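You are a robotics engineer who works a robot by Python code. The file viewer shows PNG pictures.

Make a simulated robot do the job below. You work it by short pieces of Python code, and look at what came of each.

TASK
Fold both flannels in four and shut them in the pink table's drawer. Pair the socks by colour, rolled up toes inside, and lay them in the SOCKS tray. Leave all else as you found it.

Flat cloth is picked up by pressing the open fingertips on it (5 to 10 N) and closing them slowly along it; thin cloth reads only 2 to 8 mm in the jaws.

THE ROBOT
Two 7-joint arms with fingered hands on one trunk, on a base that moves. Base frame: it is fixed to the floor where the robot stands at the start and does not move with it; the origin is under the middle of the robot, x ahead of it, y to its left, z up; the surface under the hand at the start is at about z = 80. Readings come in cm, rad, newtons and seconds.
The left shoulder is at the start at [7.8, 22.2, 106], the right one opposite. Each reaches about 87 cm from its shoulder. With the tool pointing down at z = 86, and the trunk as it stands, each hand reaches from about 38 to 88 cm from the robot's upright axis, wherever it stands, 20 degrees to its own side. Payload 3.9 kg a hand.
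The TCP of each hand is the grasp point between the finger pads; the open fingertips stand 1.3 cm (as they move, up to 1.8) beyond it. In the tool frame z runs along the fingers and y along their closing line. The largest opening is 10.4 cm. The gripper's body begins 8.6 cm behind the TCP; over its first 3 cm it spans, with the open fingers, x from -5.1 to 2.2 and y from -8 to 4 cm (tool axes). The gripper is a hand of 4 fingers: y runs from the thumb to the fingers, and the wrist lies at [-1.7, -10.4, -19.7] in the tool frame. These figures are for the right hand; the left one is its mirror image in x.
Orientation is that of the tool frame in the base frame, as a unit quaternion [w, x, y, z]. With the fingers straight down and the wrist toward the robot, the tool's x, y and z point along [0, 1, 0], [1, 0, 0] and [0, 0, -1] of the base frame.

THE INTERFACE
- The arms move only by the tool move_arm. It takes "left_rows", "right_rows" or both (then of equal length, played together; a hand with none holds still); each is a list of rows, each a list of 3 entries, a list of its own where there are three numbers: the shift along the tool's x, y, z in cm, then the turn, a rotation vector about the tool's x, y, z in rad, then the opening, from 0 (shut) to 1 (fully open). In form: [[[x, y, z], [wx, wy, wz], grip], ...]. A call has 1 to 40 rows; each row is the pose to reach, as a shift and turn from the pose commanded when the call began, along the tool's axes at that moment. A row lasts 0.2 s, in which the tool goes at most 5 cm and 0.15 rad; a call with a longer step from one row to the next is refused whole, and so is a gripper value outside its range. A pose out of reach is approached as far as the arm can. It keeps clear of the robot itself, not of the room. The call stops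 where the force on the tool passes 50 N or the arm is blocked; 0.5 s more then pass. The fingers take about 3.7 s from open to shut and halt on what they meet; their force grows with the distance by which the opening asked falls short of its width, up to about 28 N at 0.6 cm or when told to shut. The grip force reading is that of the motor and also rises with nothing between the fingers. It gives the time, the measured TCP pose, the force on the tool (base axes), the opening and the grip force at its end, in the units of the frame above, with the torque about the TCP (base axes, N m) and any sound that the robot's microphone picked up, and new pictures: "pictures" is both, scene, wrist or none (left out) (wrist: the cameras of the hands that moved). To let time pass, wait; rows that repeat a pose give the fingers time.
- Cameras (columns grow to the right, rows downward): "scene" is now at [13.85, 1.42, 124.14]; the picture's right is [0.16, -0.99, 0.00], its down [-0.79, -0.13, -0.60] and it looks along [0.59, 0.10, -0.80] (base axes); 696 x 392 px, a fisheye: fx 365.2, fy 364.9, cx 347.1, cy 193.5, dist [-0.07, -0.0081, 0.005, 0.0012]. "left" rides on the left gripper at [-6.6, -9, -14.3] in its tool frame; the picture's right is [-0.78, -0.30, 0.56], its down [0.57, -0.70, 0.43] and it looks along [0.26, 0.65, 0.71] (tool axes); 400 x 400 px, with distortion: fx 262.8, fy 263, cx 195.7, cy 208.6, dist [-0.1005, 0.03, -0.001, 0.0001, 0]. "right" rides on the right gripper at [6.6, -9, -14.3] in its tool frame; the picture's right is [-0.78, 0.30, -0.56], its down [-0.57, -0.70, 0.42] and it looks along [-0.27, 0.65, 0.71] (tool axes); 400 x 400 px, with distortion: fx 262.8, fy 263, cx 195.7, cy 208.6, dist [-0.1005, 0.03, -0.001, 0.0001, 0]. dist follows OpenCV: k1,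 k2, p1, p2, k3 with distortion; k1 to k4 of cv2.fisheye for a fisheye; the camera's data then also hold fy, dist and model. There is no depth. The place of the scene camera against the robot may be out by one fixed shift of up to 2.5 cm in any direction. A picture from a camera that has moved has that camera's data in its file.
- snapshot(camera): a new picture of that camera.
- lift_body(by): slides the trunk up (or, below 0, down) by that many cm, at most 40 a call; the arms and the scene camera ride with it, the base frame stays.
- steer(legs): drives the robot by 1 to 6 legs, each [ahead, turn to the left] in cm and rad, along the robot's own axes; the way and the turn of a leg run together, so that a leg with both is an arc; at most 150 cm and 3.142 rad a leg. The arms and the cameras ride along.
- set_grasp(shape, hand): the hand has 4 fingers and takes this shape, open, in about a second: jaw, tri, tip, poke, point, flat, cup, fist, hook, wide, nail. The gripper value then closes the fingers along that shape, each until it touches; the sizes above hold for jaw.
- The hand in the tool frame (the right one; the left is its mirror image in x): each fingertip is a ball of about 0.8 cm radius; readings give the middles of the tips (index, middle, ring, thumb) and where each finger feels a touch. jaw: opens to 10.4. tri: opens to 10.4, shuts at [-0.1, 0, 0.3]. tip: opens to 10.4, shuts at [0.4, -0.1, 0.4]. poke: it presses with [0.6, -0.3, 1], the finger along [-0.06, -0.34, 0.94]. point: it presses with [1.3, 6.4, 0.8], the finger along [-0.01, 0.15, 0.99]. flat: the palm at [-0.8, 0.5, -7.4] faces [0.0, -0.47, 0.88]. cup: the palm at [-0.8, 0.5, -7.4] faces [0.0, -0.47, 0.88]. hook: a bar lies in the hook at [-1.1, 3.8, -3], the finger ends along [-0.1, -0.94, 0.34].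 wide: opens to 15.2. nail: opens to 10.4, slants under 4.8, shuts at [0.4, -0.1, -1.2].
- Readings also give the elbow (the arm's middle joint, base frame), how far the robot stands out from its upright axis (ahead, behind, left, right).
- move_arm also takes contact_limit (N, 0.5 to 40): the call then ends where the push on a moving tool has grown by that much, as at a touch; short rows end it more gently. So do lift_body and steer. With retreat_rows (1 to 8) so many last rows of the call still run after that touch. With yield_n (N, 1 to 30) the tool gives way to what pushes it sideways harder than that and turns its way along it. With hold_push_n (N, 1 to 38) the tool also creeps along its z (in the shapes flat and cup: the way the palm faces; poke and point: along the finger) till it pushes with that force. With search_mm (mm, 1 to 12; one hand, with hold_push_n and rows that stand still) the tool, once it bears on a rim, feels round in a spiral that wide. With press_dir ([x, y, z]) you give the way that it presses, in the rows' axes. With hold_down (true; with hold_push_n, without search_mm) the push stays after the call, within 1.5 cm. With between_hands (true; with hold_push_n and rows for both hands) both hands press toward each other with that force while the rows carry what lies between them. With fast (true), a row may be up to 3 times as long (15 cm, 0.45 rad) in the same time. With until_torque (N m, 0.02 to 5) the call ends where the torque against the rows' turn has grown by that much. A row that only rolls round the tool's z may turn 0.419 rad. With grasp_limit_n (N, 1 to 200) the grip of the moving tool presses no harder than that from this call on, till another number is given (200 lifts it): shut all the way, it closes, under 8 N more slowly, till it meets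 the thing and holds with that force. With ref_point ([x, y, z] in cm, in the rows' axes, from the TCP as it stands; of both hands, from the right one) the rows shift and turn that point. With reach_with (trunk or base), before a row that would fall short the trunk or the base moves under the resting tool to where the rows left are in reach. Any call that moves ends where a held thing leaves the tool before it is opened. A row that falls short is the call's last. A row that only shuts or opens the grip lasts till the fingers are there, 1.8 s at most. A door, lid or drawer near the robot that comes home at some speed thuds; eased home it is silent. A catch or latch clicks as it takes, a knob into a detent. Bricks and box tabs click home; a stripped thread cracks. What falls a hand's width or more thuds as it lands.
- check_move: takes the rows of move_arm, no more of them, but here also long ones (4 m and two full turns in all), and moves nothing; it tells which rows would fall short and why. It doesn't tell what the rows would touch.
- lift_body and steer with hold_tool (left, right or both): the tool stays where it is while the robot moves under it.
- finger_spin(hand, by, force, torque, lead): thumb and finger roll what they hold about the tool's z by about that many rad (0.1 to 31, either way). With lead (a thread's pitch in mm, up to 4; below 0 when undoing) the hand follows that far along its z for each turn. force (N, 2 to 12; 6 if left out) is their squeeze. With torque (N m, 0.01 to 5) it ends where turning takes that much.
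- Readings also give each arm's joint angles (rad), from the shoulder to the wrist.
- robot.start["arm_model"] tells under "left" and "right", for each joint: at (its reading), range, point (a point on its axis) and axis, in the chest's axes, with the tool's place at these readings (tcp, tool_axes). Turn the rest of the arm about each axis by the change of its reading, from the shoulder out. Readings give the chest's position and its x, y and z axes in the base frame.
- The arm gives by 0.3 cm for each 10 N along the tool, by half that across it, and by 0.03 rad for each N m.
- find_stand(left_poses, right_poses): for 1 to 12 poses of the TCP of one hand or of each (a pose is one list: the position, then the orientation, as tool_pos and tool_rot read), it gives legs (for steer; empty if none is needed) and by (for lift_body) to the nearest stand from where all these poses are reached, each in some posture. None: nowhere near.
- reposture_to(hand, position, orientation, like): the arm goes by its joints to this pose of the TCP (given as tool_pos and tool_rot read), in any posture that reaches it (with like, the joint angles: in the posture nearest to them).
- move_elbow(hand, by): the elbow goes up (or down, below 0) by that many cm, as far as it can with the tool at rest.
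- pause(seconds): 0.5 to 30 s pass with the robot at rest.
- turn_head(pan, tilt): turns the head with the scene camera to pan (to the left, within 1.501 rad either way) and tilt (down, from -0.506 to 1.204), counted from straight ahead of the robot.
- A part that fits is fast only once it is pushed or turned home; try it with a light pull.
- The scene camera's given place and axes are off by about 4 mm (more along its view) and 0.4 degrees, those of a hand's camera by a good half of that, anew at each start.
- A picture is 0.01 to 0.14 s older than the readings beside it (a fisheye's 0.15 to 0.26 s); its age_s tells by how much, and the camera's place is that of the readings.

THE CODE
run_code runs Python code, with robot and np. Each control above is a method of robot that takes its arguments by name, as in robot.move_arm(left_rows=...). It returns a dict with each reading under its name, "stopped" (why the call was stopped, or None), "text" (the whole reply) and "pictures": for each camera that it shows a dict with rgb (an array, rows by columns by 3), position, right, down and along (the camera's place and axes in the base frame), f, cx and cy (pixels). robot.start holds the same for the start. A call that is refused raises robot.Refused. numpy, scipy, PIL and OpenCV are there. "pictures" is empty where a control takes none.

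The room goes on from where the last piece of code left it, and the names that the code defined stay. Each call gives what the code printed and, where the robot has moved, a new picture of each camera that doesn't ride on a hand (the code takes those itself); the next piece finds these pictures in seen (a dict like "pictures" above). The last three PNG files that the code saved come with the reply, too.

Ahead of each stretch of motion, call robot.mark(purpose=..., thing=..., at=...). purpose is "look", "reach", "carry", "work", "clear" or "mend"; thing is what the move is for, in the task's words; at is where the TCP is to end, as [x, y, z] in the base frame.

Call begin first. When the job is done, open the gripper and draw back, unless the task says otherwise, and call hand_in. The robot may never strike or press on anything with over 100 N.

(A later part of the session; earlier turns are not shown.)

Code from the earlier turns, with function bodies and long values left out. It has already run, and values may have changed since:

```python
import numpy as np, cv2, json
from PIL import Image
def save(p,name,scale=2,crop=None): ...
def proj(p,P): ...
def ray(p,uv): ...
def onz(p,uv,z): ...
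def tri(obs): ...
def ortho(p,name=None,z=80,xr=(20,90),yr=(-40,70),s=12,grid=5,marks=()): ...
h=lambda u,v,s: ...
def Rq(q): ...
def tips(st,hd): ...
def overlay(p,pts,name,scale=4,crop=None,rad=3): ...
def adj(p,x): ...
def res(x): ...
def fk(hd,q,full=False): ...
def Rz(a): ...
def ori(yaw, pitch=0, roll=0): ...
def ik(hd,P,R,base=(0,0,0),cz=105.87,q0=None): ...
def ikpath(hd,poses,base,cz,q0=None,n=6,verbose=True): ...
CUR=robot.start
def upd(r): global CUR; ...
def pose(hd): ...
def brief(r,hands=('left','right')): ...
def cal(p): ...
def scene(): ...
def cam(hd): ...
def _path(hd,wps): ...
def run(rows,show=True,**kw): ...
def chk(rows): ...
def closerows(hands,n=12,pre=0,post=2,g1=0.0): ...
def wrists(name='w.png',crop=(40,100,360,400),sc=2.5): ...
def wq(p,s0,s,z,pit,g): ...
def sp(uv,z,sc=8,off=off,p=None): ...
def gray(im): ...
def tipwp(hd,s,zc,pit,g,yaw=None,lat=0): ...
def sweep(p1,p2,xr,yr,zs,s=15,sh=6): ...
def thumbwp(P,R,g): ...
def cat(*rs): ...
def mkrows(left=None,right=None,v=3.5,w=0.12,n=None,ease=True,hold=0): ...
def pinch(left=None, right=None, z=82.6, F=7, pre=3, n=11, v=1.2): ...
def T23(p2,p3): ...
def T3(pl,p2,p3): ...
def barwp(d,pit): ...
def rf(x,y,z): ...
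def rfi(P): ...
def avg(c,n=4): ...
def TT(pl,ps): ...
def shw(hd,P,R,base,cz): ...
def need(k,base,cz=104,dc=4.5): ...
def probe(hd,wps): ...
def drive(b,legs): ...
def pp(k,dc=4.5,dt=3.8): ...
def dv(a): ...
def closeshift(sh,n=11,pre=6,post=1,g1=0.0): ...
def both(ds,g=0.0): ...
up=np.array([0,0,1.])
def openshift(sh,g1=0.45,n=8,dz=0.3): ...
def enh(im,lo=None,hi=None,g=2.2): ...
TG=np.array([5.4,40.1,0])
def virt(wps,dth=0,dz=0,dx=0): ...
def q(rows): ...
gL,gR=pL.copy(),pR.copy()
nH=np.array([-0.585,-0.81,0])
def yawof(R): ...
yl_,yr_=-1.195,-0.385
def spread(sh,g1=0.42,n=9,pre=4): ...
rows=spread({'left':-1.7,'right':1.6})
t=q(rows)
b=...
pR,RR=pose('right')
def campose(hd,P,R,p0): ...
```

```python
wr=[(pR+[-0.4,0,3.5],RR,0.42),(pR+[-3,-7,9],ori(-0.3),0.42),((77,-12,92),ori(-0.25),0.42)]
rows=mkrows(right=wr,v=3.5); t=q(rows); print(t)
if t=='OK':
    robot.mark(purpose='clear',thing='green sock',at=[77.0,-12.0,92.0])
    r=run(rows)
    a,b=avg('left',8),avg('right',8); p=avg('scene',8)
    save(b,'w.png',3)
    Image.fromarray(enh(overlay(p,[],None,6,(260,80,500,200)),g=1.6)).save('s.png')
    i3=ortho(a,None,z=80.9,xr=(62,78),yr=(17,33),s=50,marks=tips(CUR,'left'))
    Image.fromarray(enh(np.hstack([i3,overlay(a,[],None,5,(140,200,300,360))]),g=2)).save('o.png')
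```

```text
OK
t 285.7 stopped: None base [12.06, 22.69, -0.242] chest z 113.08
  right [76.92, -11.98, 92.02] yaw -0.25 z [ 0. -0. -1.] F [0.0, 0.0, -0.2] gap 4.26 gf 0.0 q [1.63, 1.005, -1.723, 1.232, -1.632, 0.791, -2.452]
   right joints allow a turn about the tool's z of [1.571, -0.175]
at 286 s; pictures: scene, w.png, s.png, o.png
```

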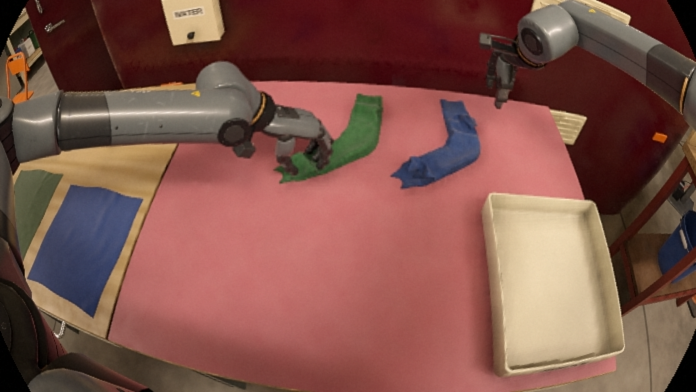

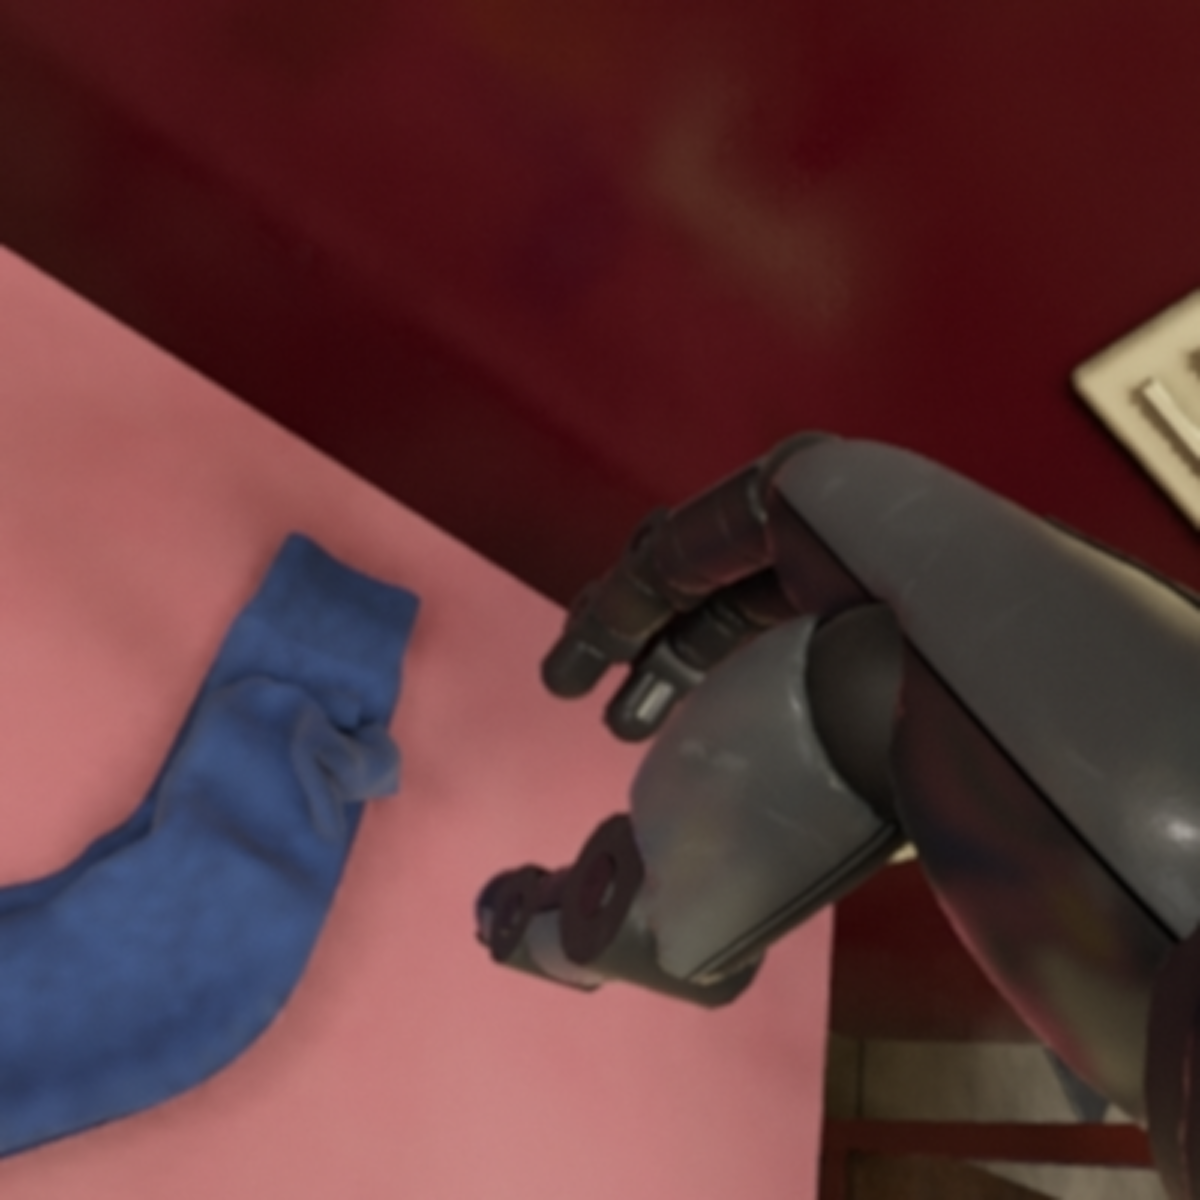

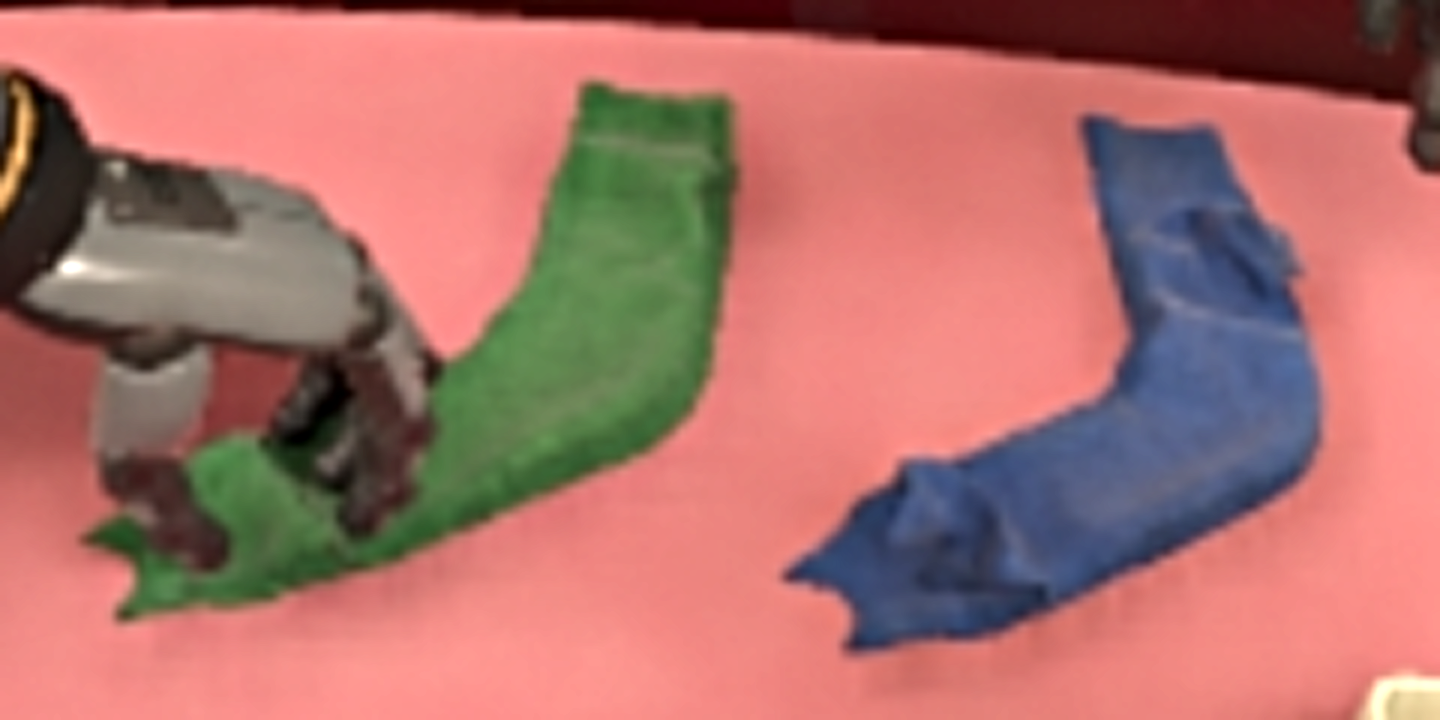

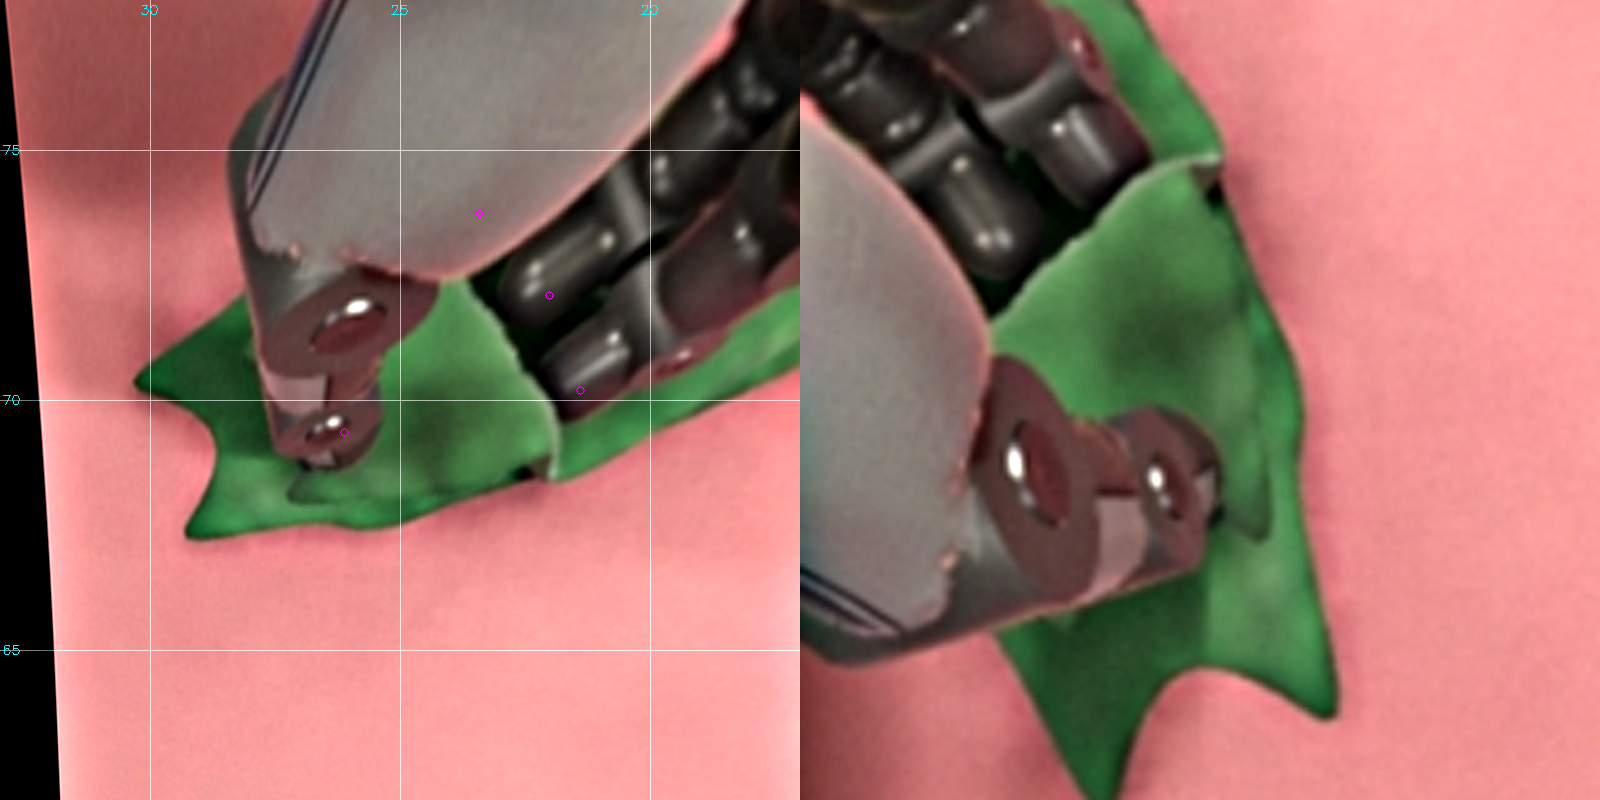

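```python
robot.mark(purpose='reach',thing='green socks',at=[70.2,24.1,81.5])
r=run(closeshift({'left':0.0},n=10,pre=3,post=2),hold_push_n=7,grasp_limit_n=13)
print(r['left_fingertips'])
a=avg('left',8); p=avg('scene',6)
Image.fromarray(enh(np.hstack([overlay(a,[],None,5,(140,200,300,360)),overlay(p,[],None,8,(260,100,360,200))]),g=1.6)).save('o.png')
```

```text
t 290.1 stopped: None base [12.06, 22.69, -0.242] chest z 113.08
  left [70.14, 24.06, 81.54] yaw -1.19 z [ 0.   -0.01 -1.  ] F [0.5, -1.1, 6.4] gap 1.11 gf 12.7 q [1.253, 1.292, -1.583, 1.988, 1.445, -0.487, 0.037]
   left_mean force [-0.14, -0.8, 6.54]
   right_mean force [-0.19, -0.1, -0.14]
   left joints allow a turn about the tool's z of [0.0, 0.0]
[[-0.8, 1.04, 0.25], [1.05, 1.16, 0.29], [3.05, 0.86, -0.01], [-0.17, -0.46, 0.09]]
at 290 s; pictures: scene, o.png
```

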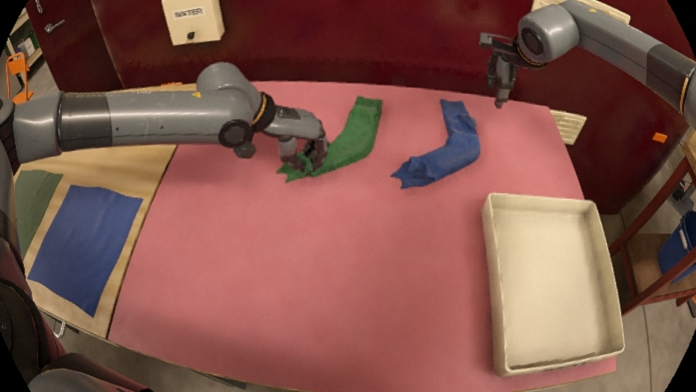

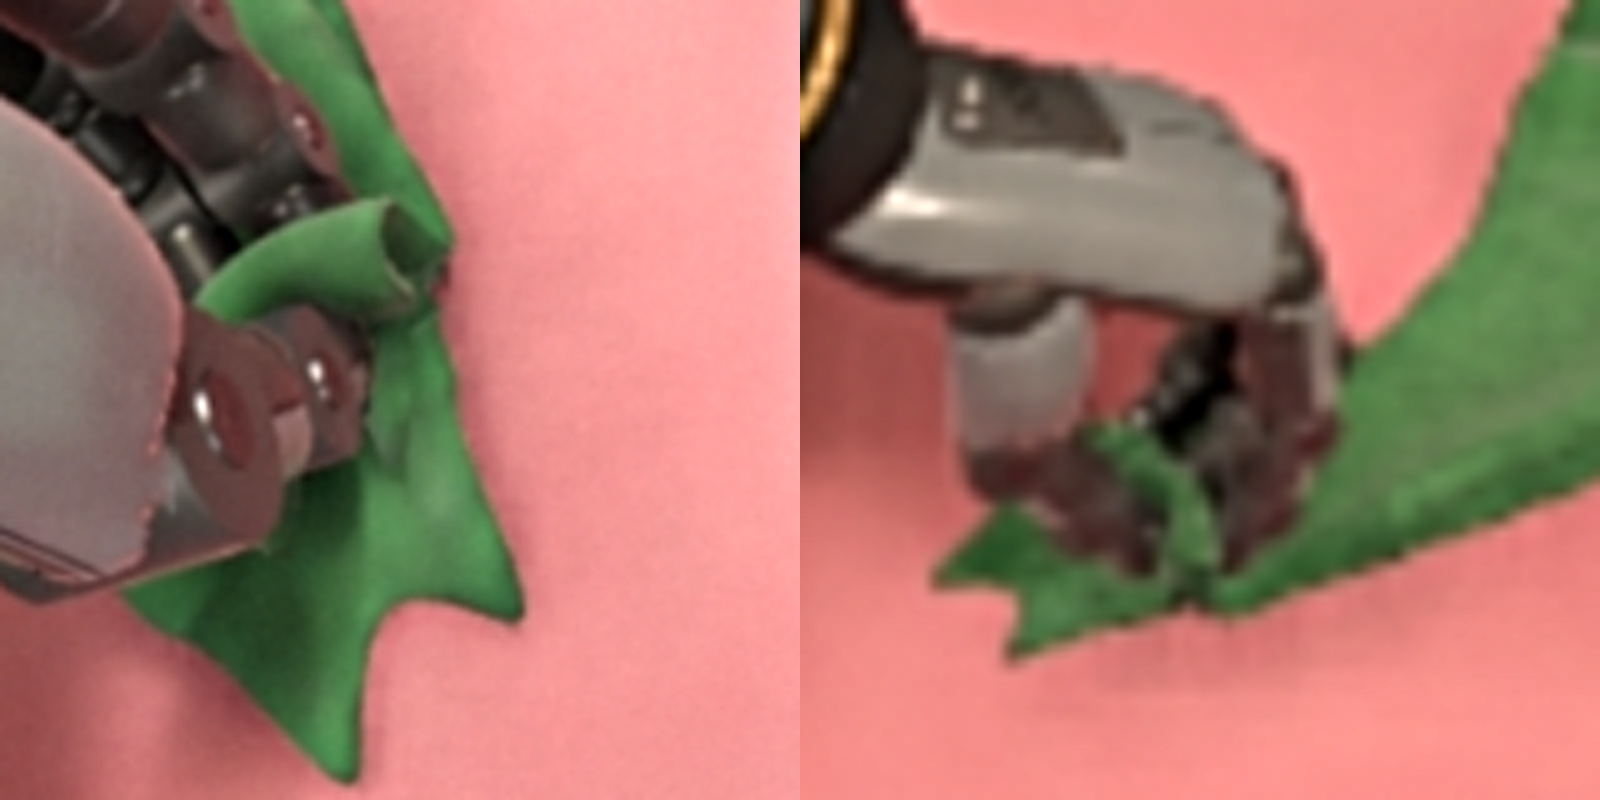

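```python
i3=ortho(a,None,z=80.9,xr=(62,78),yr=(17,33),s=45,marks=tips(CUR,'left'))
i1=ortho(p,None,z=81.2,xr=(62,94),yr=(3,35),s=22.5)
Image.fromarray(enh(np.hstack([i3,i1]),g=1.6)).save('o.png')
```

```text
at 290 s; pictures: o.png
```

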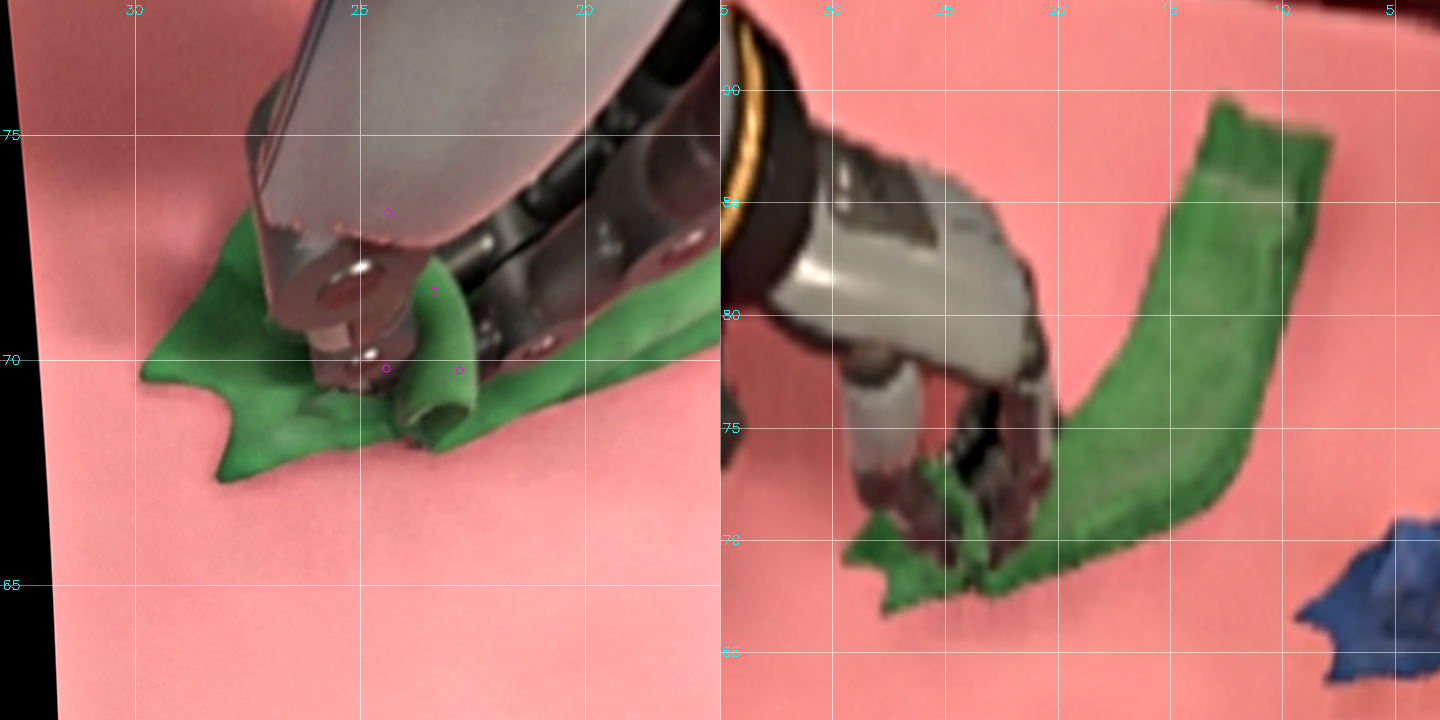

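```python
pL,RL=pose('left')
robot.mark(purpose='work',thing='green socks',at=[60.0,48.0,108.0])
r=run(mkrows(left=[(pL+[-0.3,0.3,3.5],RL,0)],v=1.2))
a=avg('left',8); p=avg('scene',6)
Image.fromarray(enh(np.hstack([overlay(a,[],None,5,(140,200,300,360)),overlay(p,[],None,8,(260,100,360,200))]),g=1.6)).save('o.png')
```

```text
t 291.6 stopped: None base [12.06, 22.69, -0.242] chest z 113.08
  left [69.87, 24.43, 84.69] yaw -1.19 z [-0. -0. -1.] F [-0.2, 0.0, 0.0] gap 0.51 gf 12.5 q [1.292, 1.347, -1.545, 2.04, 1.511, -0.546, 0.017]
   left joints allow a turn about the tool's z of [3.142, 0.0]
at 292 s; pictures: scene, o.png
```

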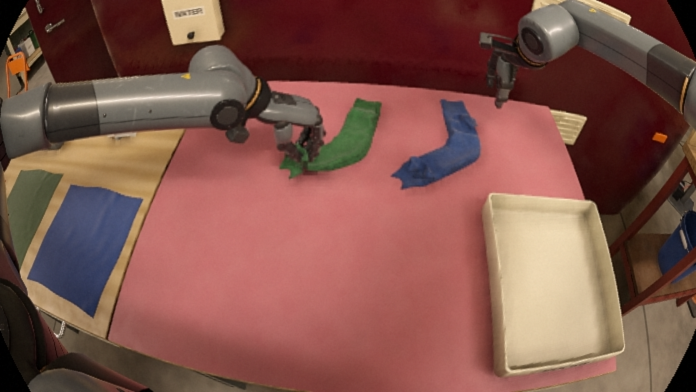

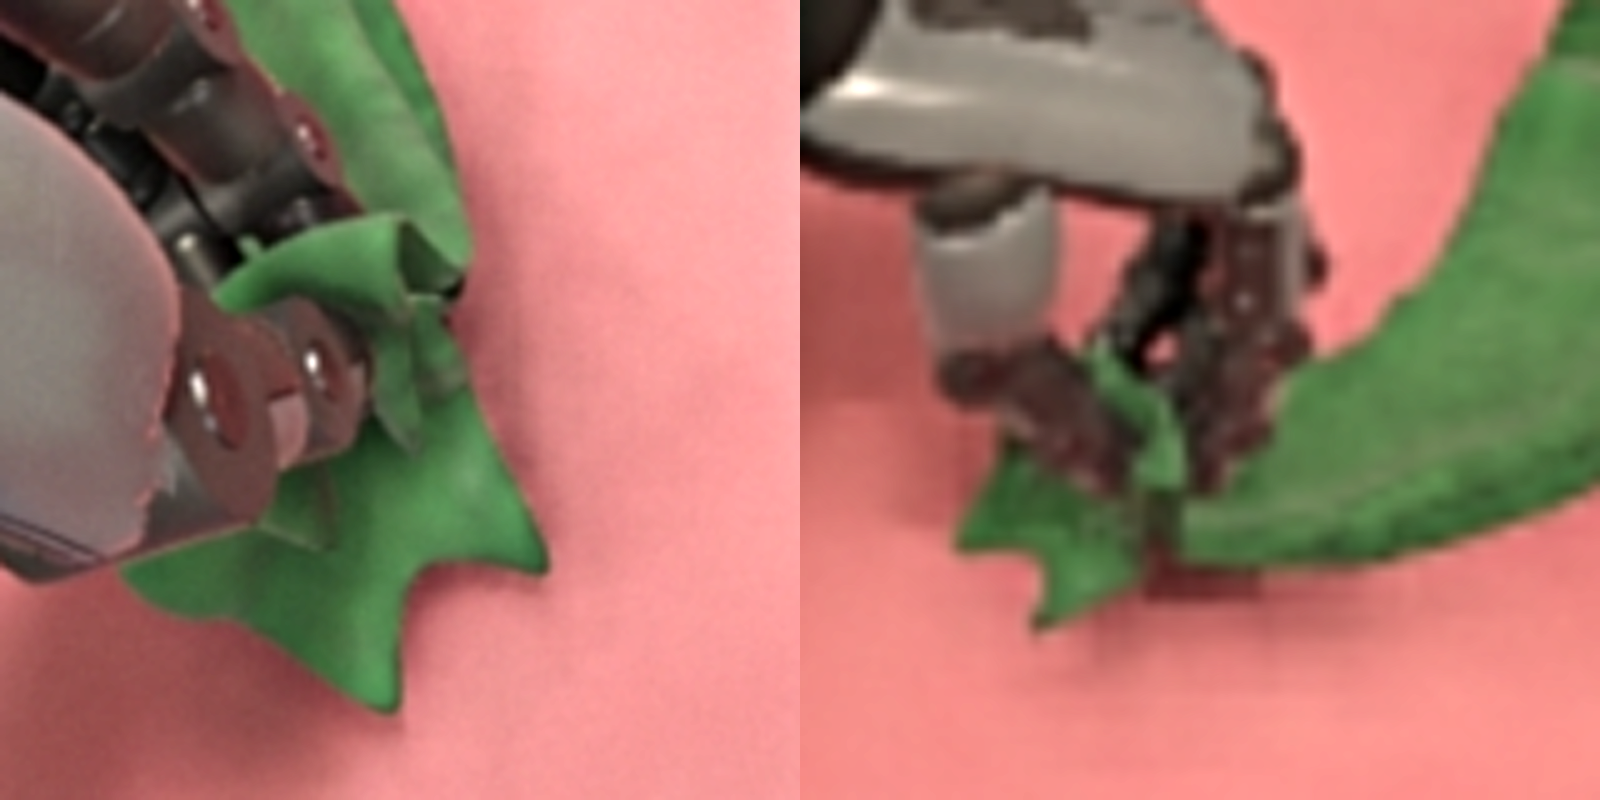

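```python
pL,RL=pose('left'); psi=-1.19
wl=[((68,28,93),ori(psi),0),((63.5,40,104),ori(psi),0),((60.5,47,108.5),ori(psi),0)]
rows=mkrows(left=wl,v=2.4); t=q(rows)
t2=q(mkrows(left=wl+[((60.5,25,87),ori(psi,0.2),0),((60.5,23,84),ori(psi,0.4),0),((60,25,82.4),ori(psi,0.78),0)],v=4.5,w=0.14)); print(t,t2,len(rows['left_rows']))
if t=='OK':
    r=run(rows,grasp_limit_n=17)
    robot.pause(seconds=0.5) if False else None
    a=avg('left',4); p=avg('scene',4)
    save(a,'w.png',2.5); save(p,'s.png',4,(0,0,360,300))
```

```text
OK OK 18
t 295.6 stopped: None base [12.06, 22.69, -0.242] chest z 113.2
  left [60.51, 47.09, 108.5] yaw -1.19 z [ 0.  0. -1.] F [-0.3, -0.1, -0.1] gap 0.42 gf 16.5 q [1.587, 2.227, -1.292, 2.199, 2.409, -1.185, -0.648]
   left joints allow a turn about the tool's z of [1.571, -0.698]
at 296 s; pictures: scene, w.png, s.png
```

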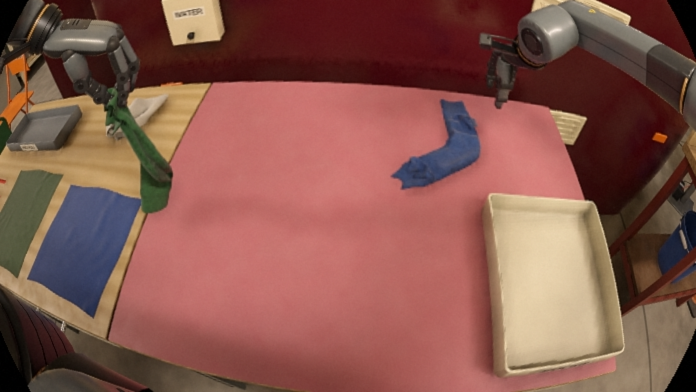

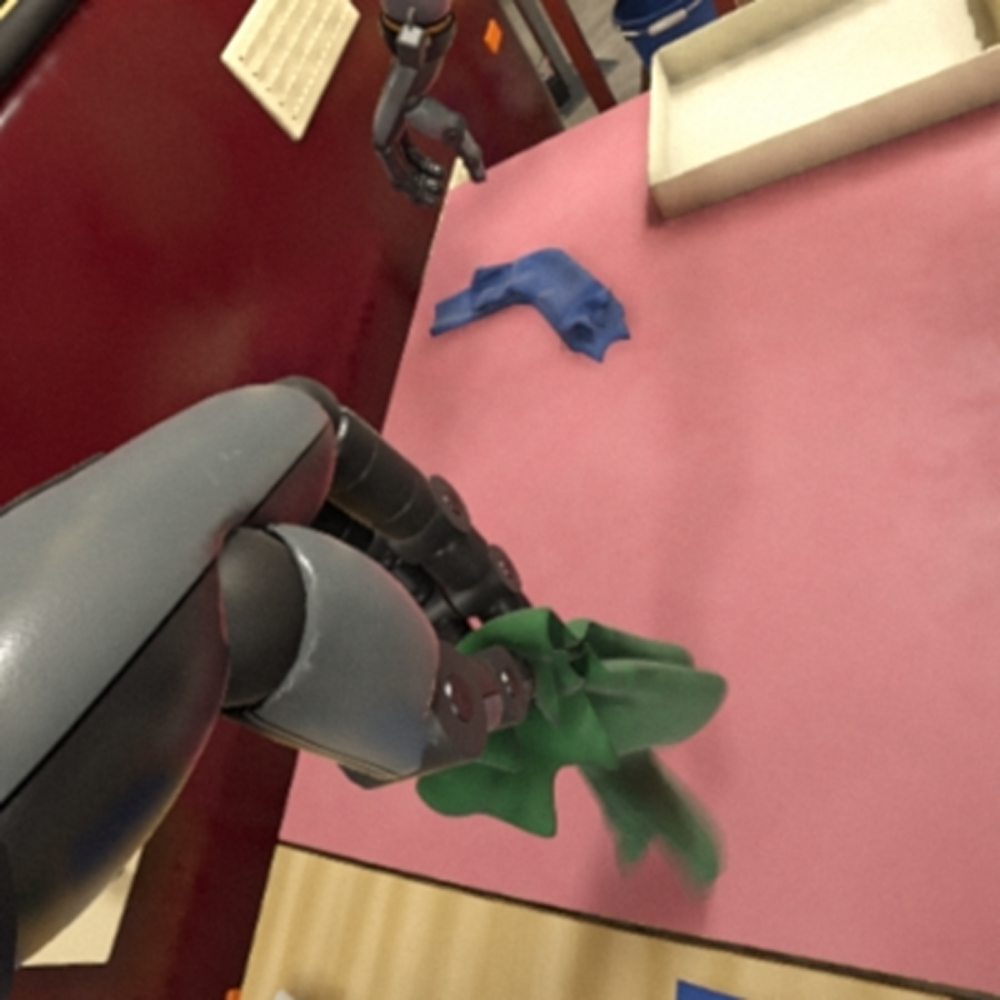

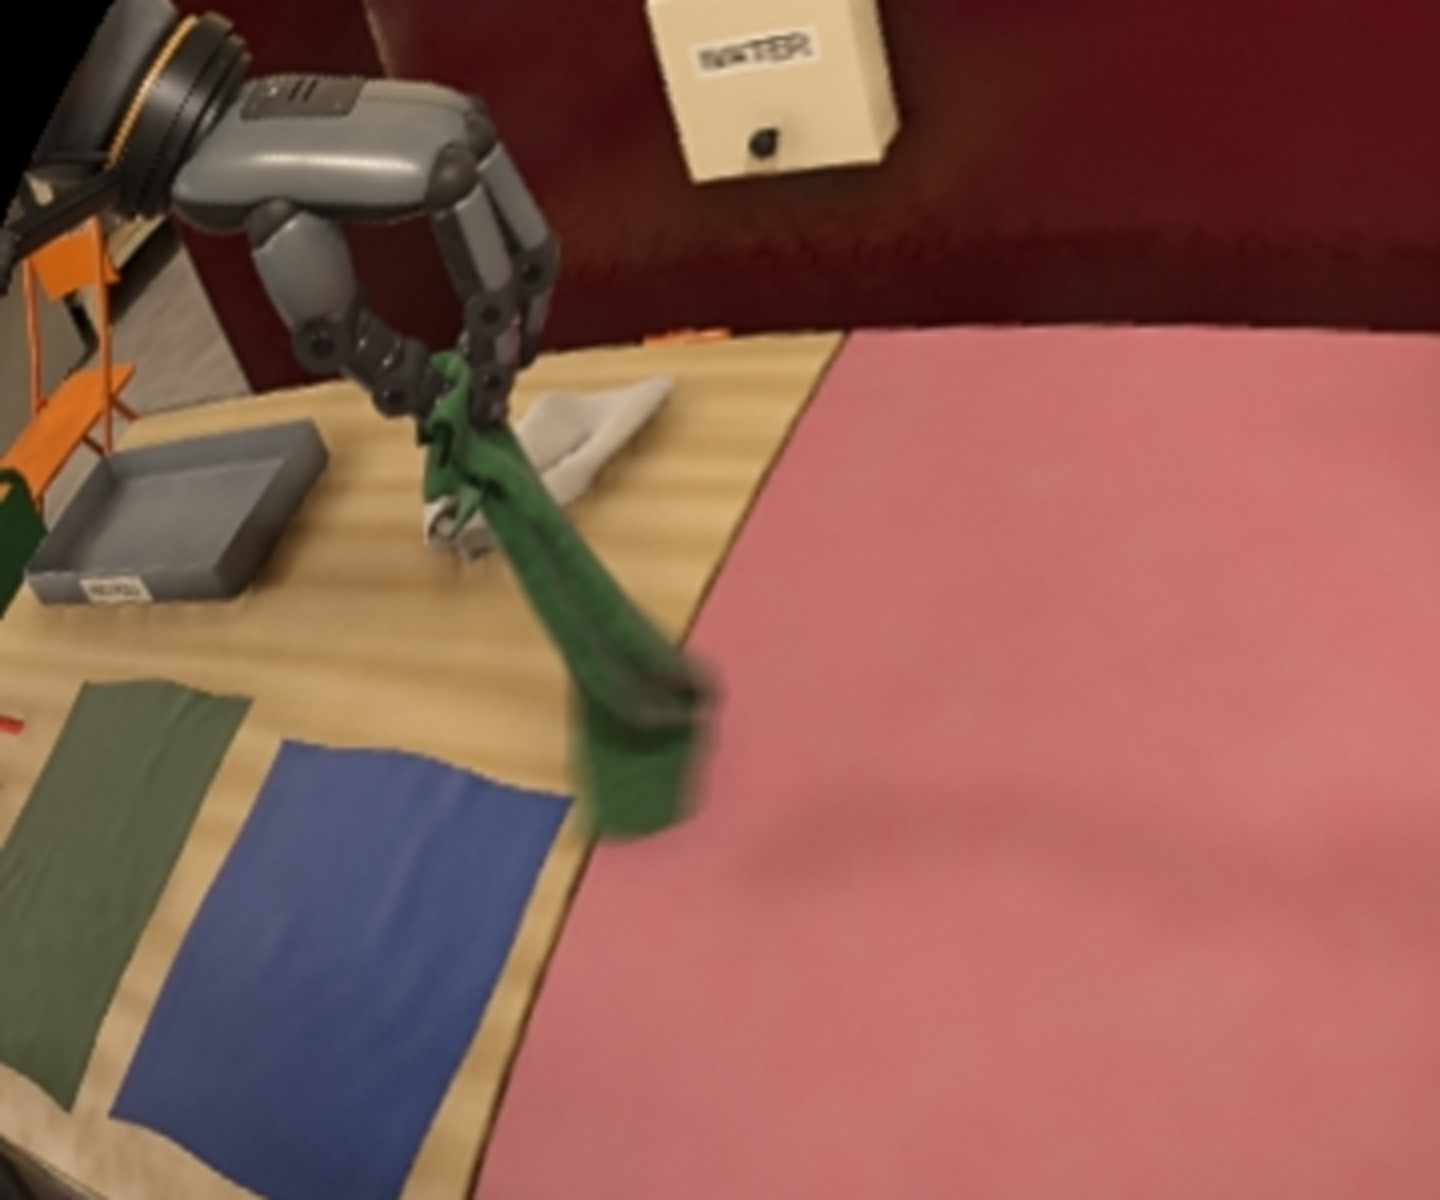

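```python
a=avg('left',8); p=avg('scene',8)
def enh2(im,gam=0.7): return (255*(im/255.)**gam).astype(np.uint8)
i1=overlay(a,[],None,7,(160,225,310,375)); i2=overlay(p,[],None,7,(85,75,195,225))
Image.fromarray(enh(np.hstack([i1,i2]),g=2.0)).save('w.png')
print(np.round(p['position'],1),np.round(a['position'],1))
```

```text
[ 26.8  19.9 130.4] [ 51.   52.9 122.8]
at 298 s; pictures: w.png
```

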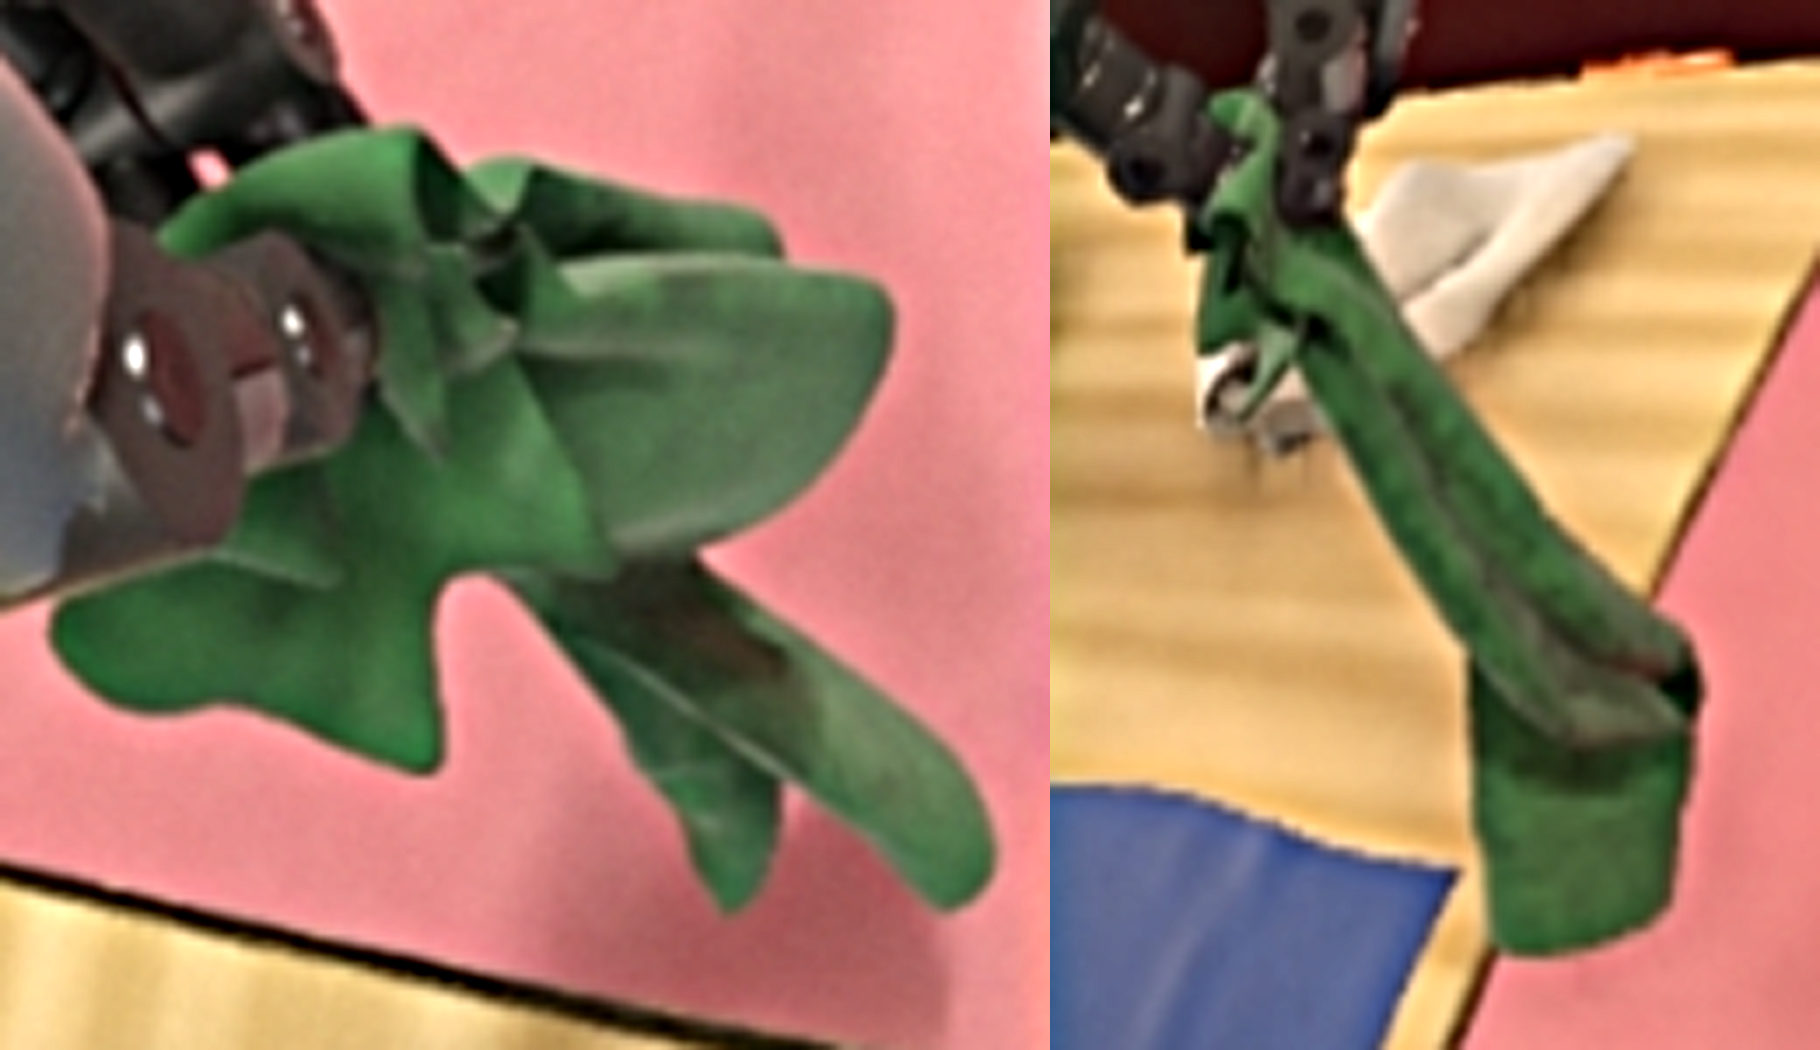

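```python
A=lambda u,v:h(u,v,7)+np.array([160,225]); Bp=lambda u,v:h(u-1050,v,7)+np.array([85,75])
print('heel',tri([(a,A(890,290)),(p,Bp(1685,720))]),tri([(a,A(770,220)),(p,Bp(1690,650))]),tri([(a,A(620,555)),(p,Bp(1570,745))]))
for ua in ((950,905),(990,850),(730,905)):
    for up_ in ((1505,940),(1665,900)):
        print(ua,up_,tri([(a,A(*ua)),(p,Bp(*up_))]))
for z in (82,83,84,85,86,88):
    print(z,[onz(p,Bp(*u),z)[:2].round(1).tolist() for u in ((1505,940),(1665,900))],[onz(a,A(*u),z)[:2].round(1).tolist() for u in ((950,905),(990,850),(730,905),(770,800),(700,560),(490,575))])
```

```text
heel (array([59.08, 43.11, 92.9 ]), [0.62, 0.62]) (array([60.1 , 42.37, 94.45]), [0.18, 0.18]) (array([63.36, 47.42, 90.27]), [1.46, 1.46])
(950, 905) (1505, 940) (array([61.37, 52.65, 83.44]), [0.12, 0.12])
(950, 905) (1665, 900) (array([64.07, 51.51, 78.87]), [1.68, 1.68])
(990, 850) (1505, 940) (array([60.23, 51.71, 84.86]), [0.01, 0.01])
(990, 850) (1665, 900) (array([62.67, 50.48, 80.66]), [1.74, 1.74])
(730, 905) (1505, 940) (array([64.49, 53.33, 81.97]), [1.99, 1.99])
(730, 905) (1665, 900) (array([68.53, 52.58, 75.5 ]), [0.36, 0.36])
82 [[62.3, 53.7], [63.3, 48.8]] [[61.9, 52.6], [60.9, 51.6], [66.4, 52.5], [65.3, 50.5], [66.4, 45.4], [71.7, 45.2]]
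83 [[61.6, 53.0], [62.5, 48.2]] [[61.6, 52.6], [60.7, 51.6], [66.0, 52.5], [65.0, 50.5], [66.0, 45.6], [71.2, 45.4]]
84 [[60.8, 52.3], [61.8, 47.6]] [[61.3, 52.6], [60.5, 51.7], [65.7, 52.5], [64.6, 50.6], [65.6, 45.8], [70.6, 45.6]]
85 [[60.1, 51.6], [61.0, 47.0]] [[61.1, 52.6], [60.2, 51.7], [65.3, 52.5], [64.3, 50.7], [65.3, 46.0], [70.1, 45.8]]
86 [[59.4, 50.9], [60.2, 46.4]] [[60.8, 52.6], [60.0, 51.7], [64.9, 52.5], [63.9, 50.7], [64.9, 46.2], [69.6, 46.0]]
88 [[57.9, 49.5], [58.7, 45.2]] [[60.3, 52.6], [59.5, 51.8], [64.1, 52.5], [63.2, 50.8], [64.1, 46.5], [68.6, 46.4]]
at 298 s; pictures: none, as the robot has not moved
```

```python
wl=[((56,46.8,107.8),ori(-1.8),0),((56.0,45.2,106),ori(-1.92),0),((57.3,41.8,104.0),ori(-1.92),0),((58.8,38,101.3),ori(-1.88),0),((60.2,34.4,97.8),ori(-1.8),0)]
rows=mkrows(left=wl,v=1.8,w=0.1); t=q(rows)
rest=[((62.2,29.2,93),ori(-1.6),0),((64.6,24.8,88),ori(-1.15),0),((66.7,22,84.5),ori(-0.95,0.2),0),((65.5,23.6,82.4),ori(-0.95,0.78),0)]
t2=q(mkrows(left=wl+rest,v=4.5,w=0.14)); print(t,t2,len(rows['left_rows']))
if t=='OK':
    robot.mark(purpose='work',thing='green socks',at=[66.7,22.0,84.5])
    r=run(rows)
    a=avg('left',4); p=avg('scene',4)
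    save(a,'w.png',2.5); Image.fromarray(enh(overlay(p,[],None,5,(110,70,350,270)),g=1.6)).save('s.png')
```

```text
OK OK 22
t 303.0 stopped: None base [12.06, 22.69, -0.242] chest z 113.2
  left [60.2, 34.31, 97.73] yaw -1.80 z [-0.01  0.   -1.  ] F [-0.3, 0.1, 0.1] gap 0.36 gf 16.7 q [1.496, 1.778, -1.398, 2.189, 2.396, -1.068, -1.019]
   left joints allow a turn about the tool's z of [2.618, -0.698]
at 303 s; pictures: scene, w.png, s.png
```

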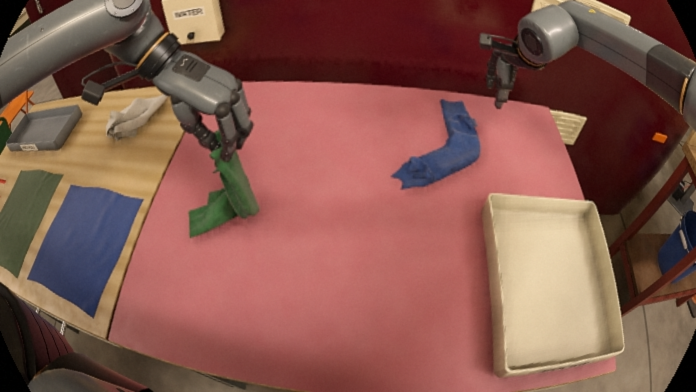

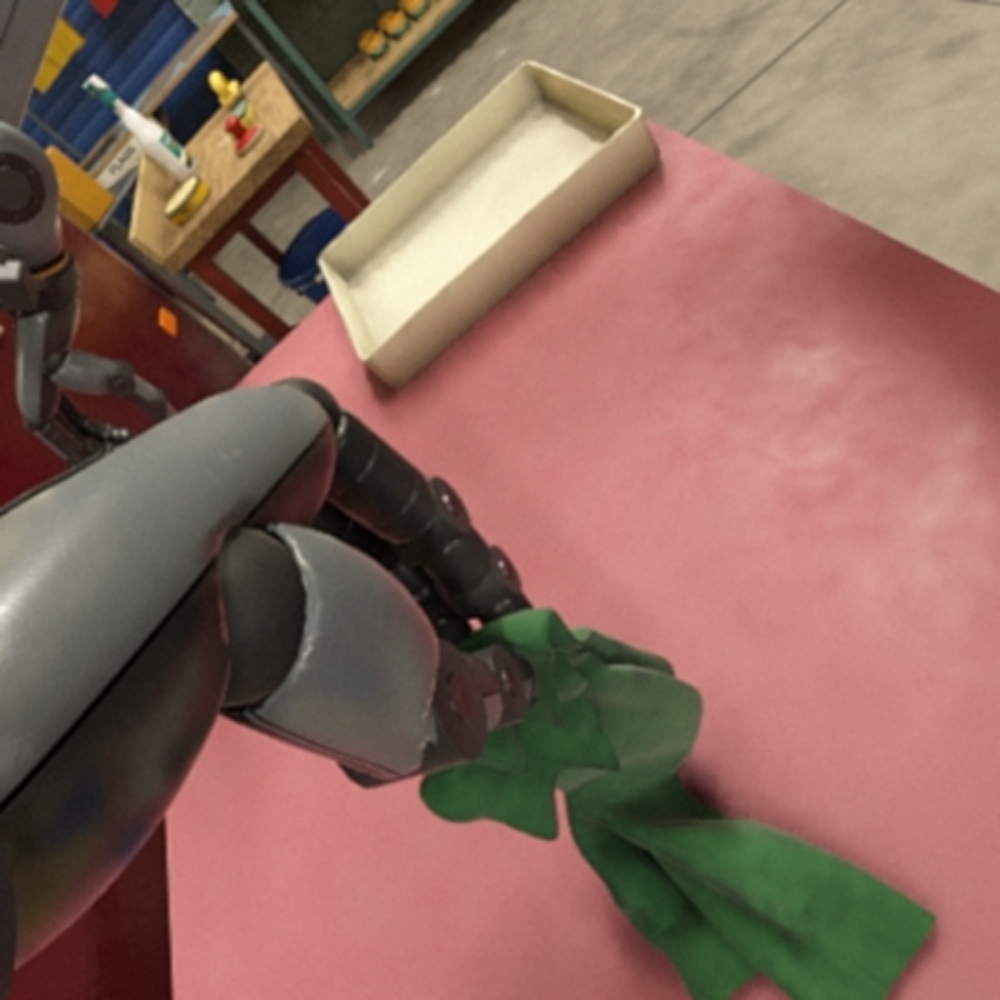

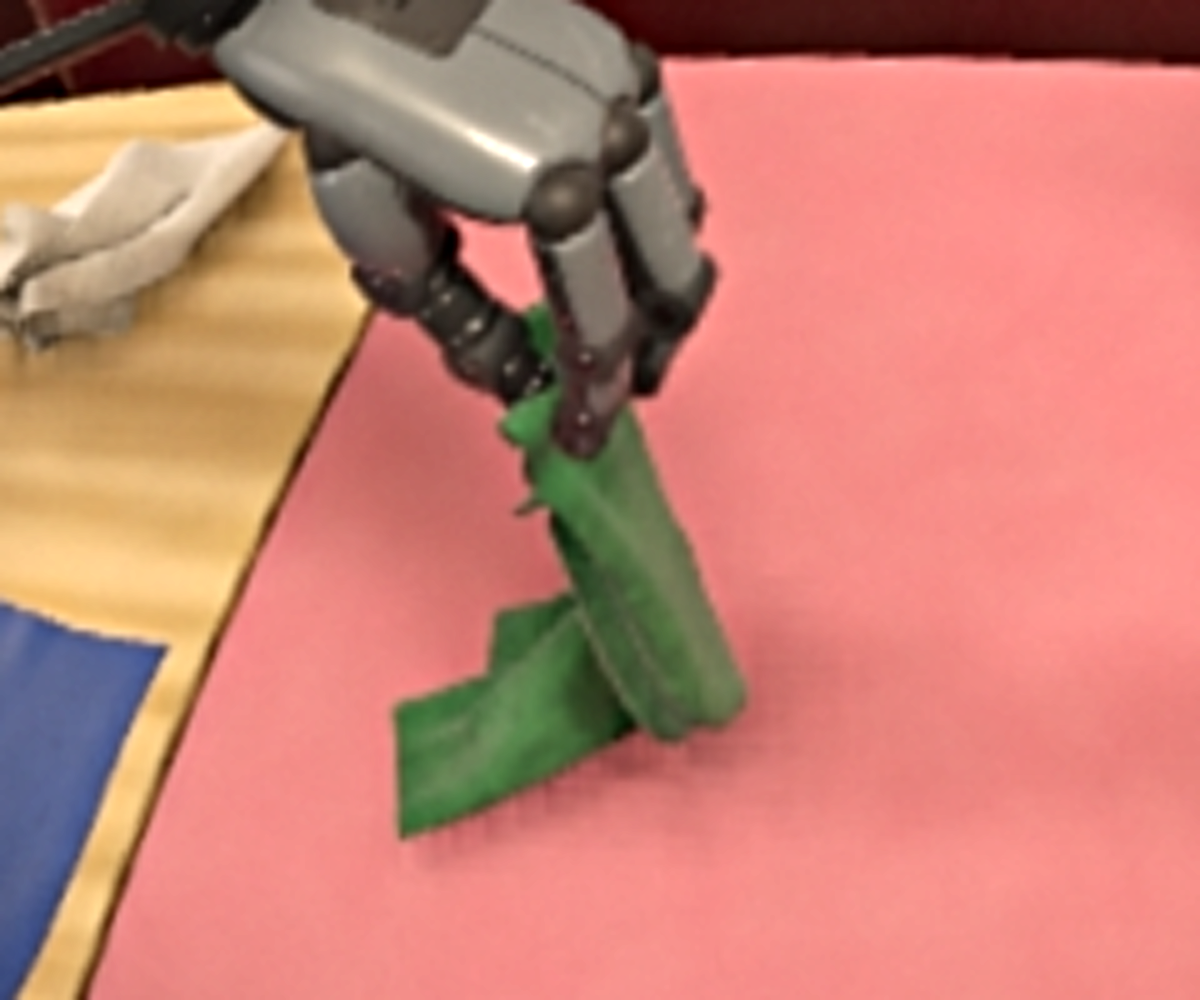

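```python
i1=ortho(p,None,z=81.2,xr=(48,78),yr=(22,54),s=24)
i3=ortho(a,None,z=80.8,xr=(48,78),yr=(22,54),s=24)
Image.fromarray(enh(np.hstack([i1,i3]),g=1.6)).save('o.png')
print(tri([(a,h(700,700,2.5)),(p,h(665,735,5)+np.array([110,70]))]))
```

```text
(array([57.95, 34.02, 84.42]), [0.06, 0.06])
at 303 s; pictures: o.png
```

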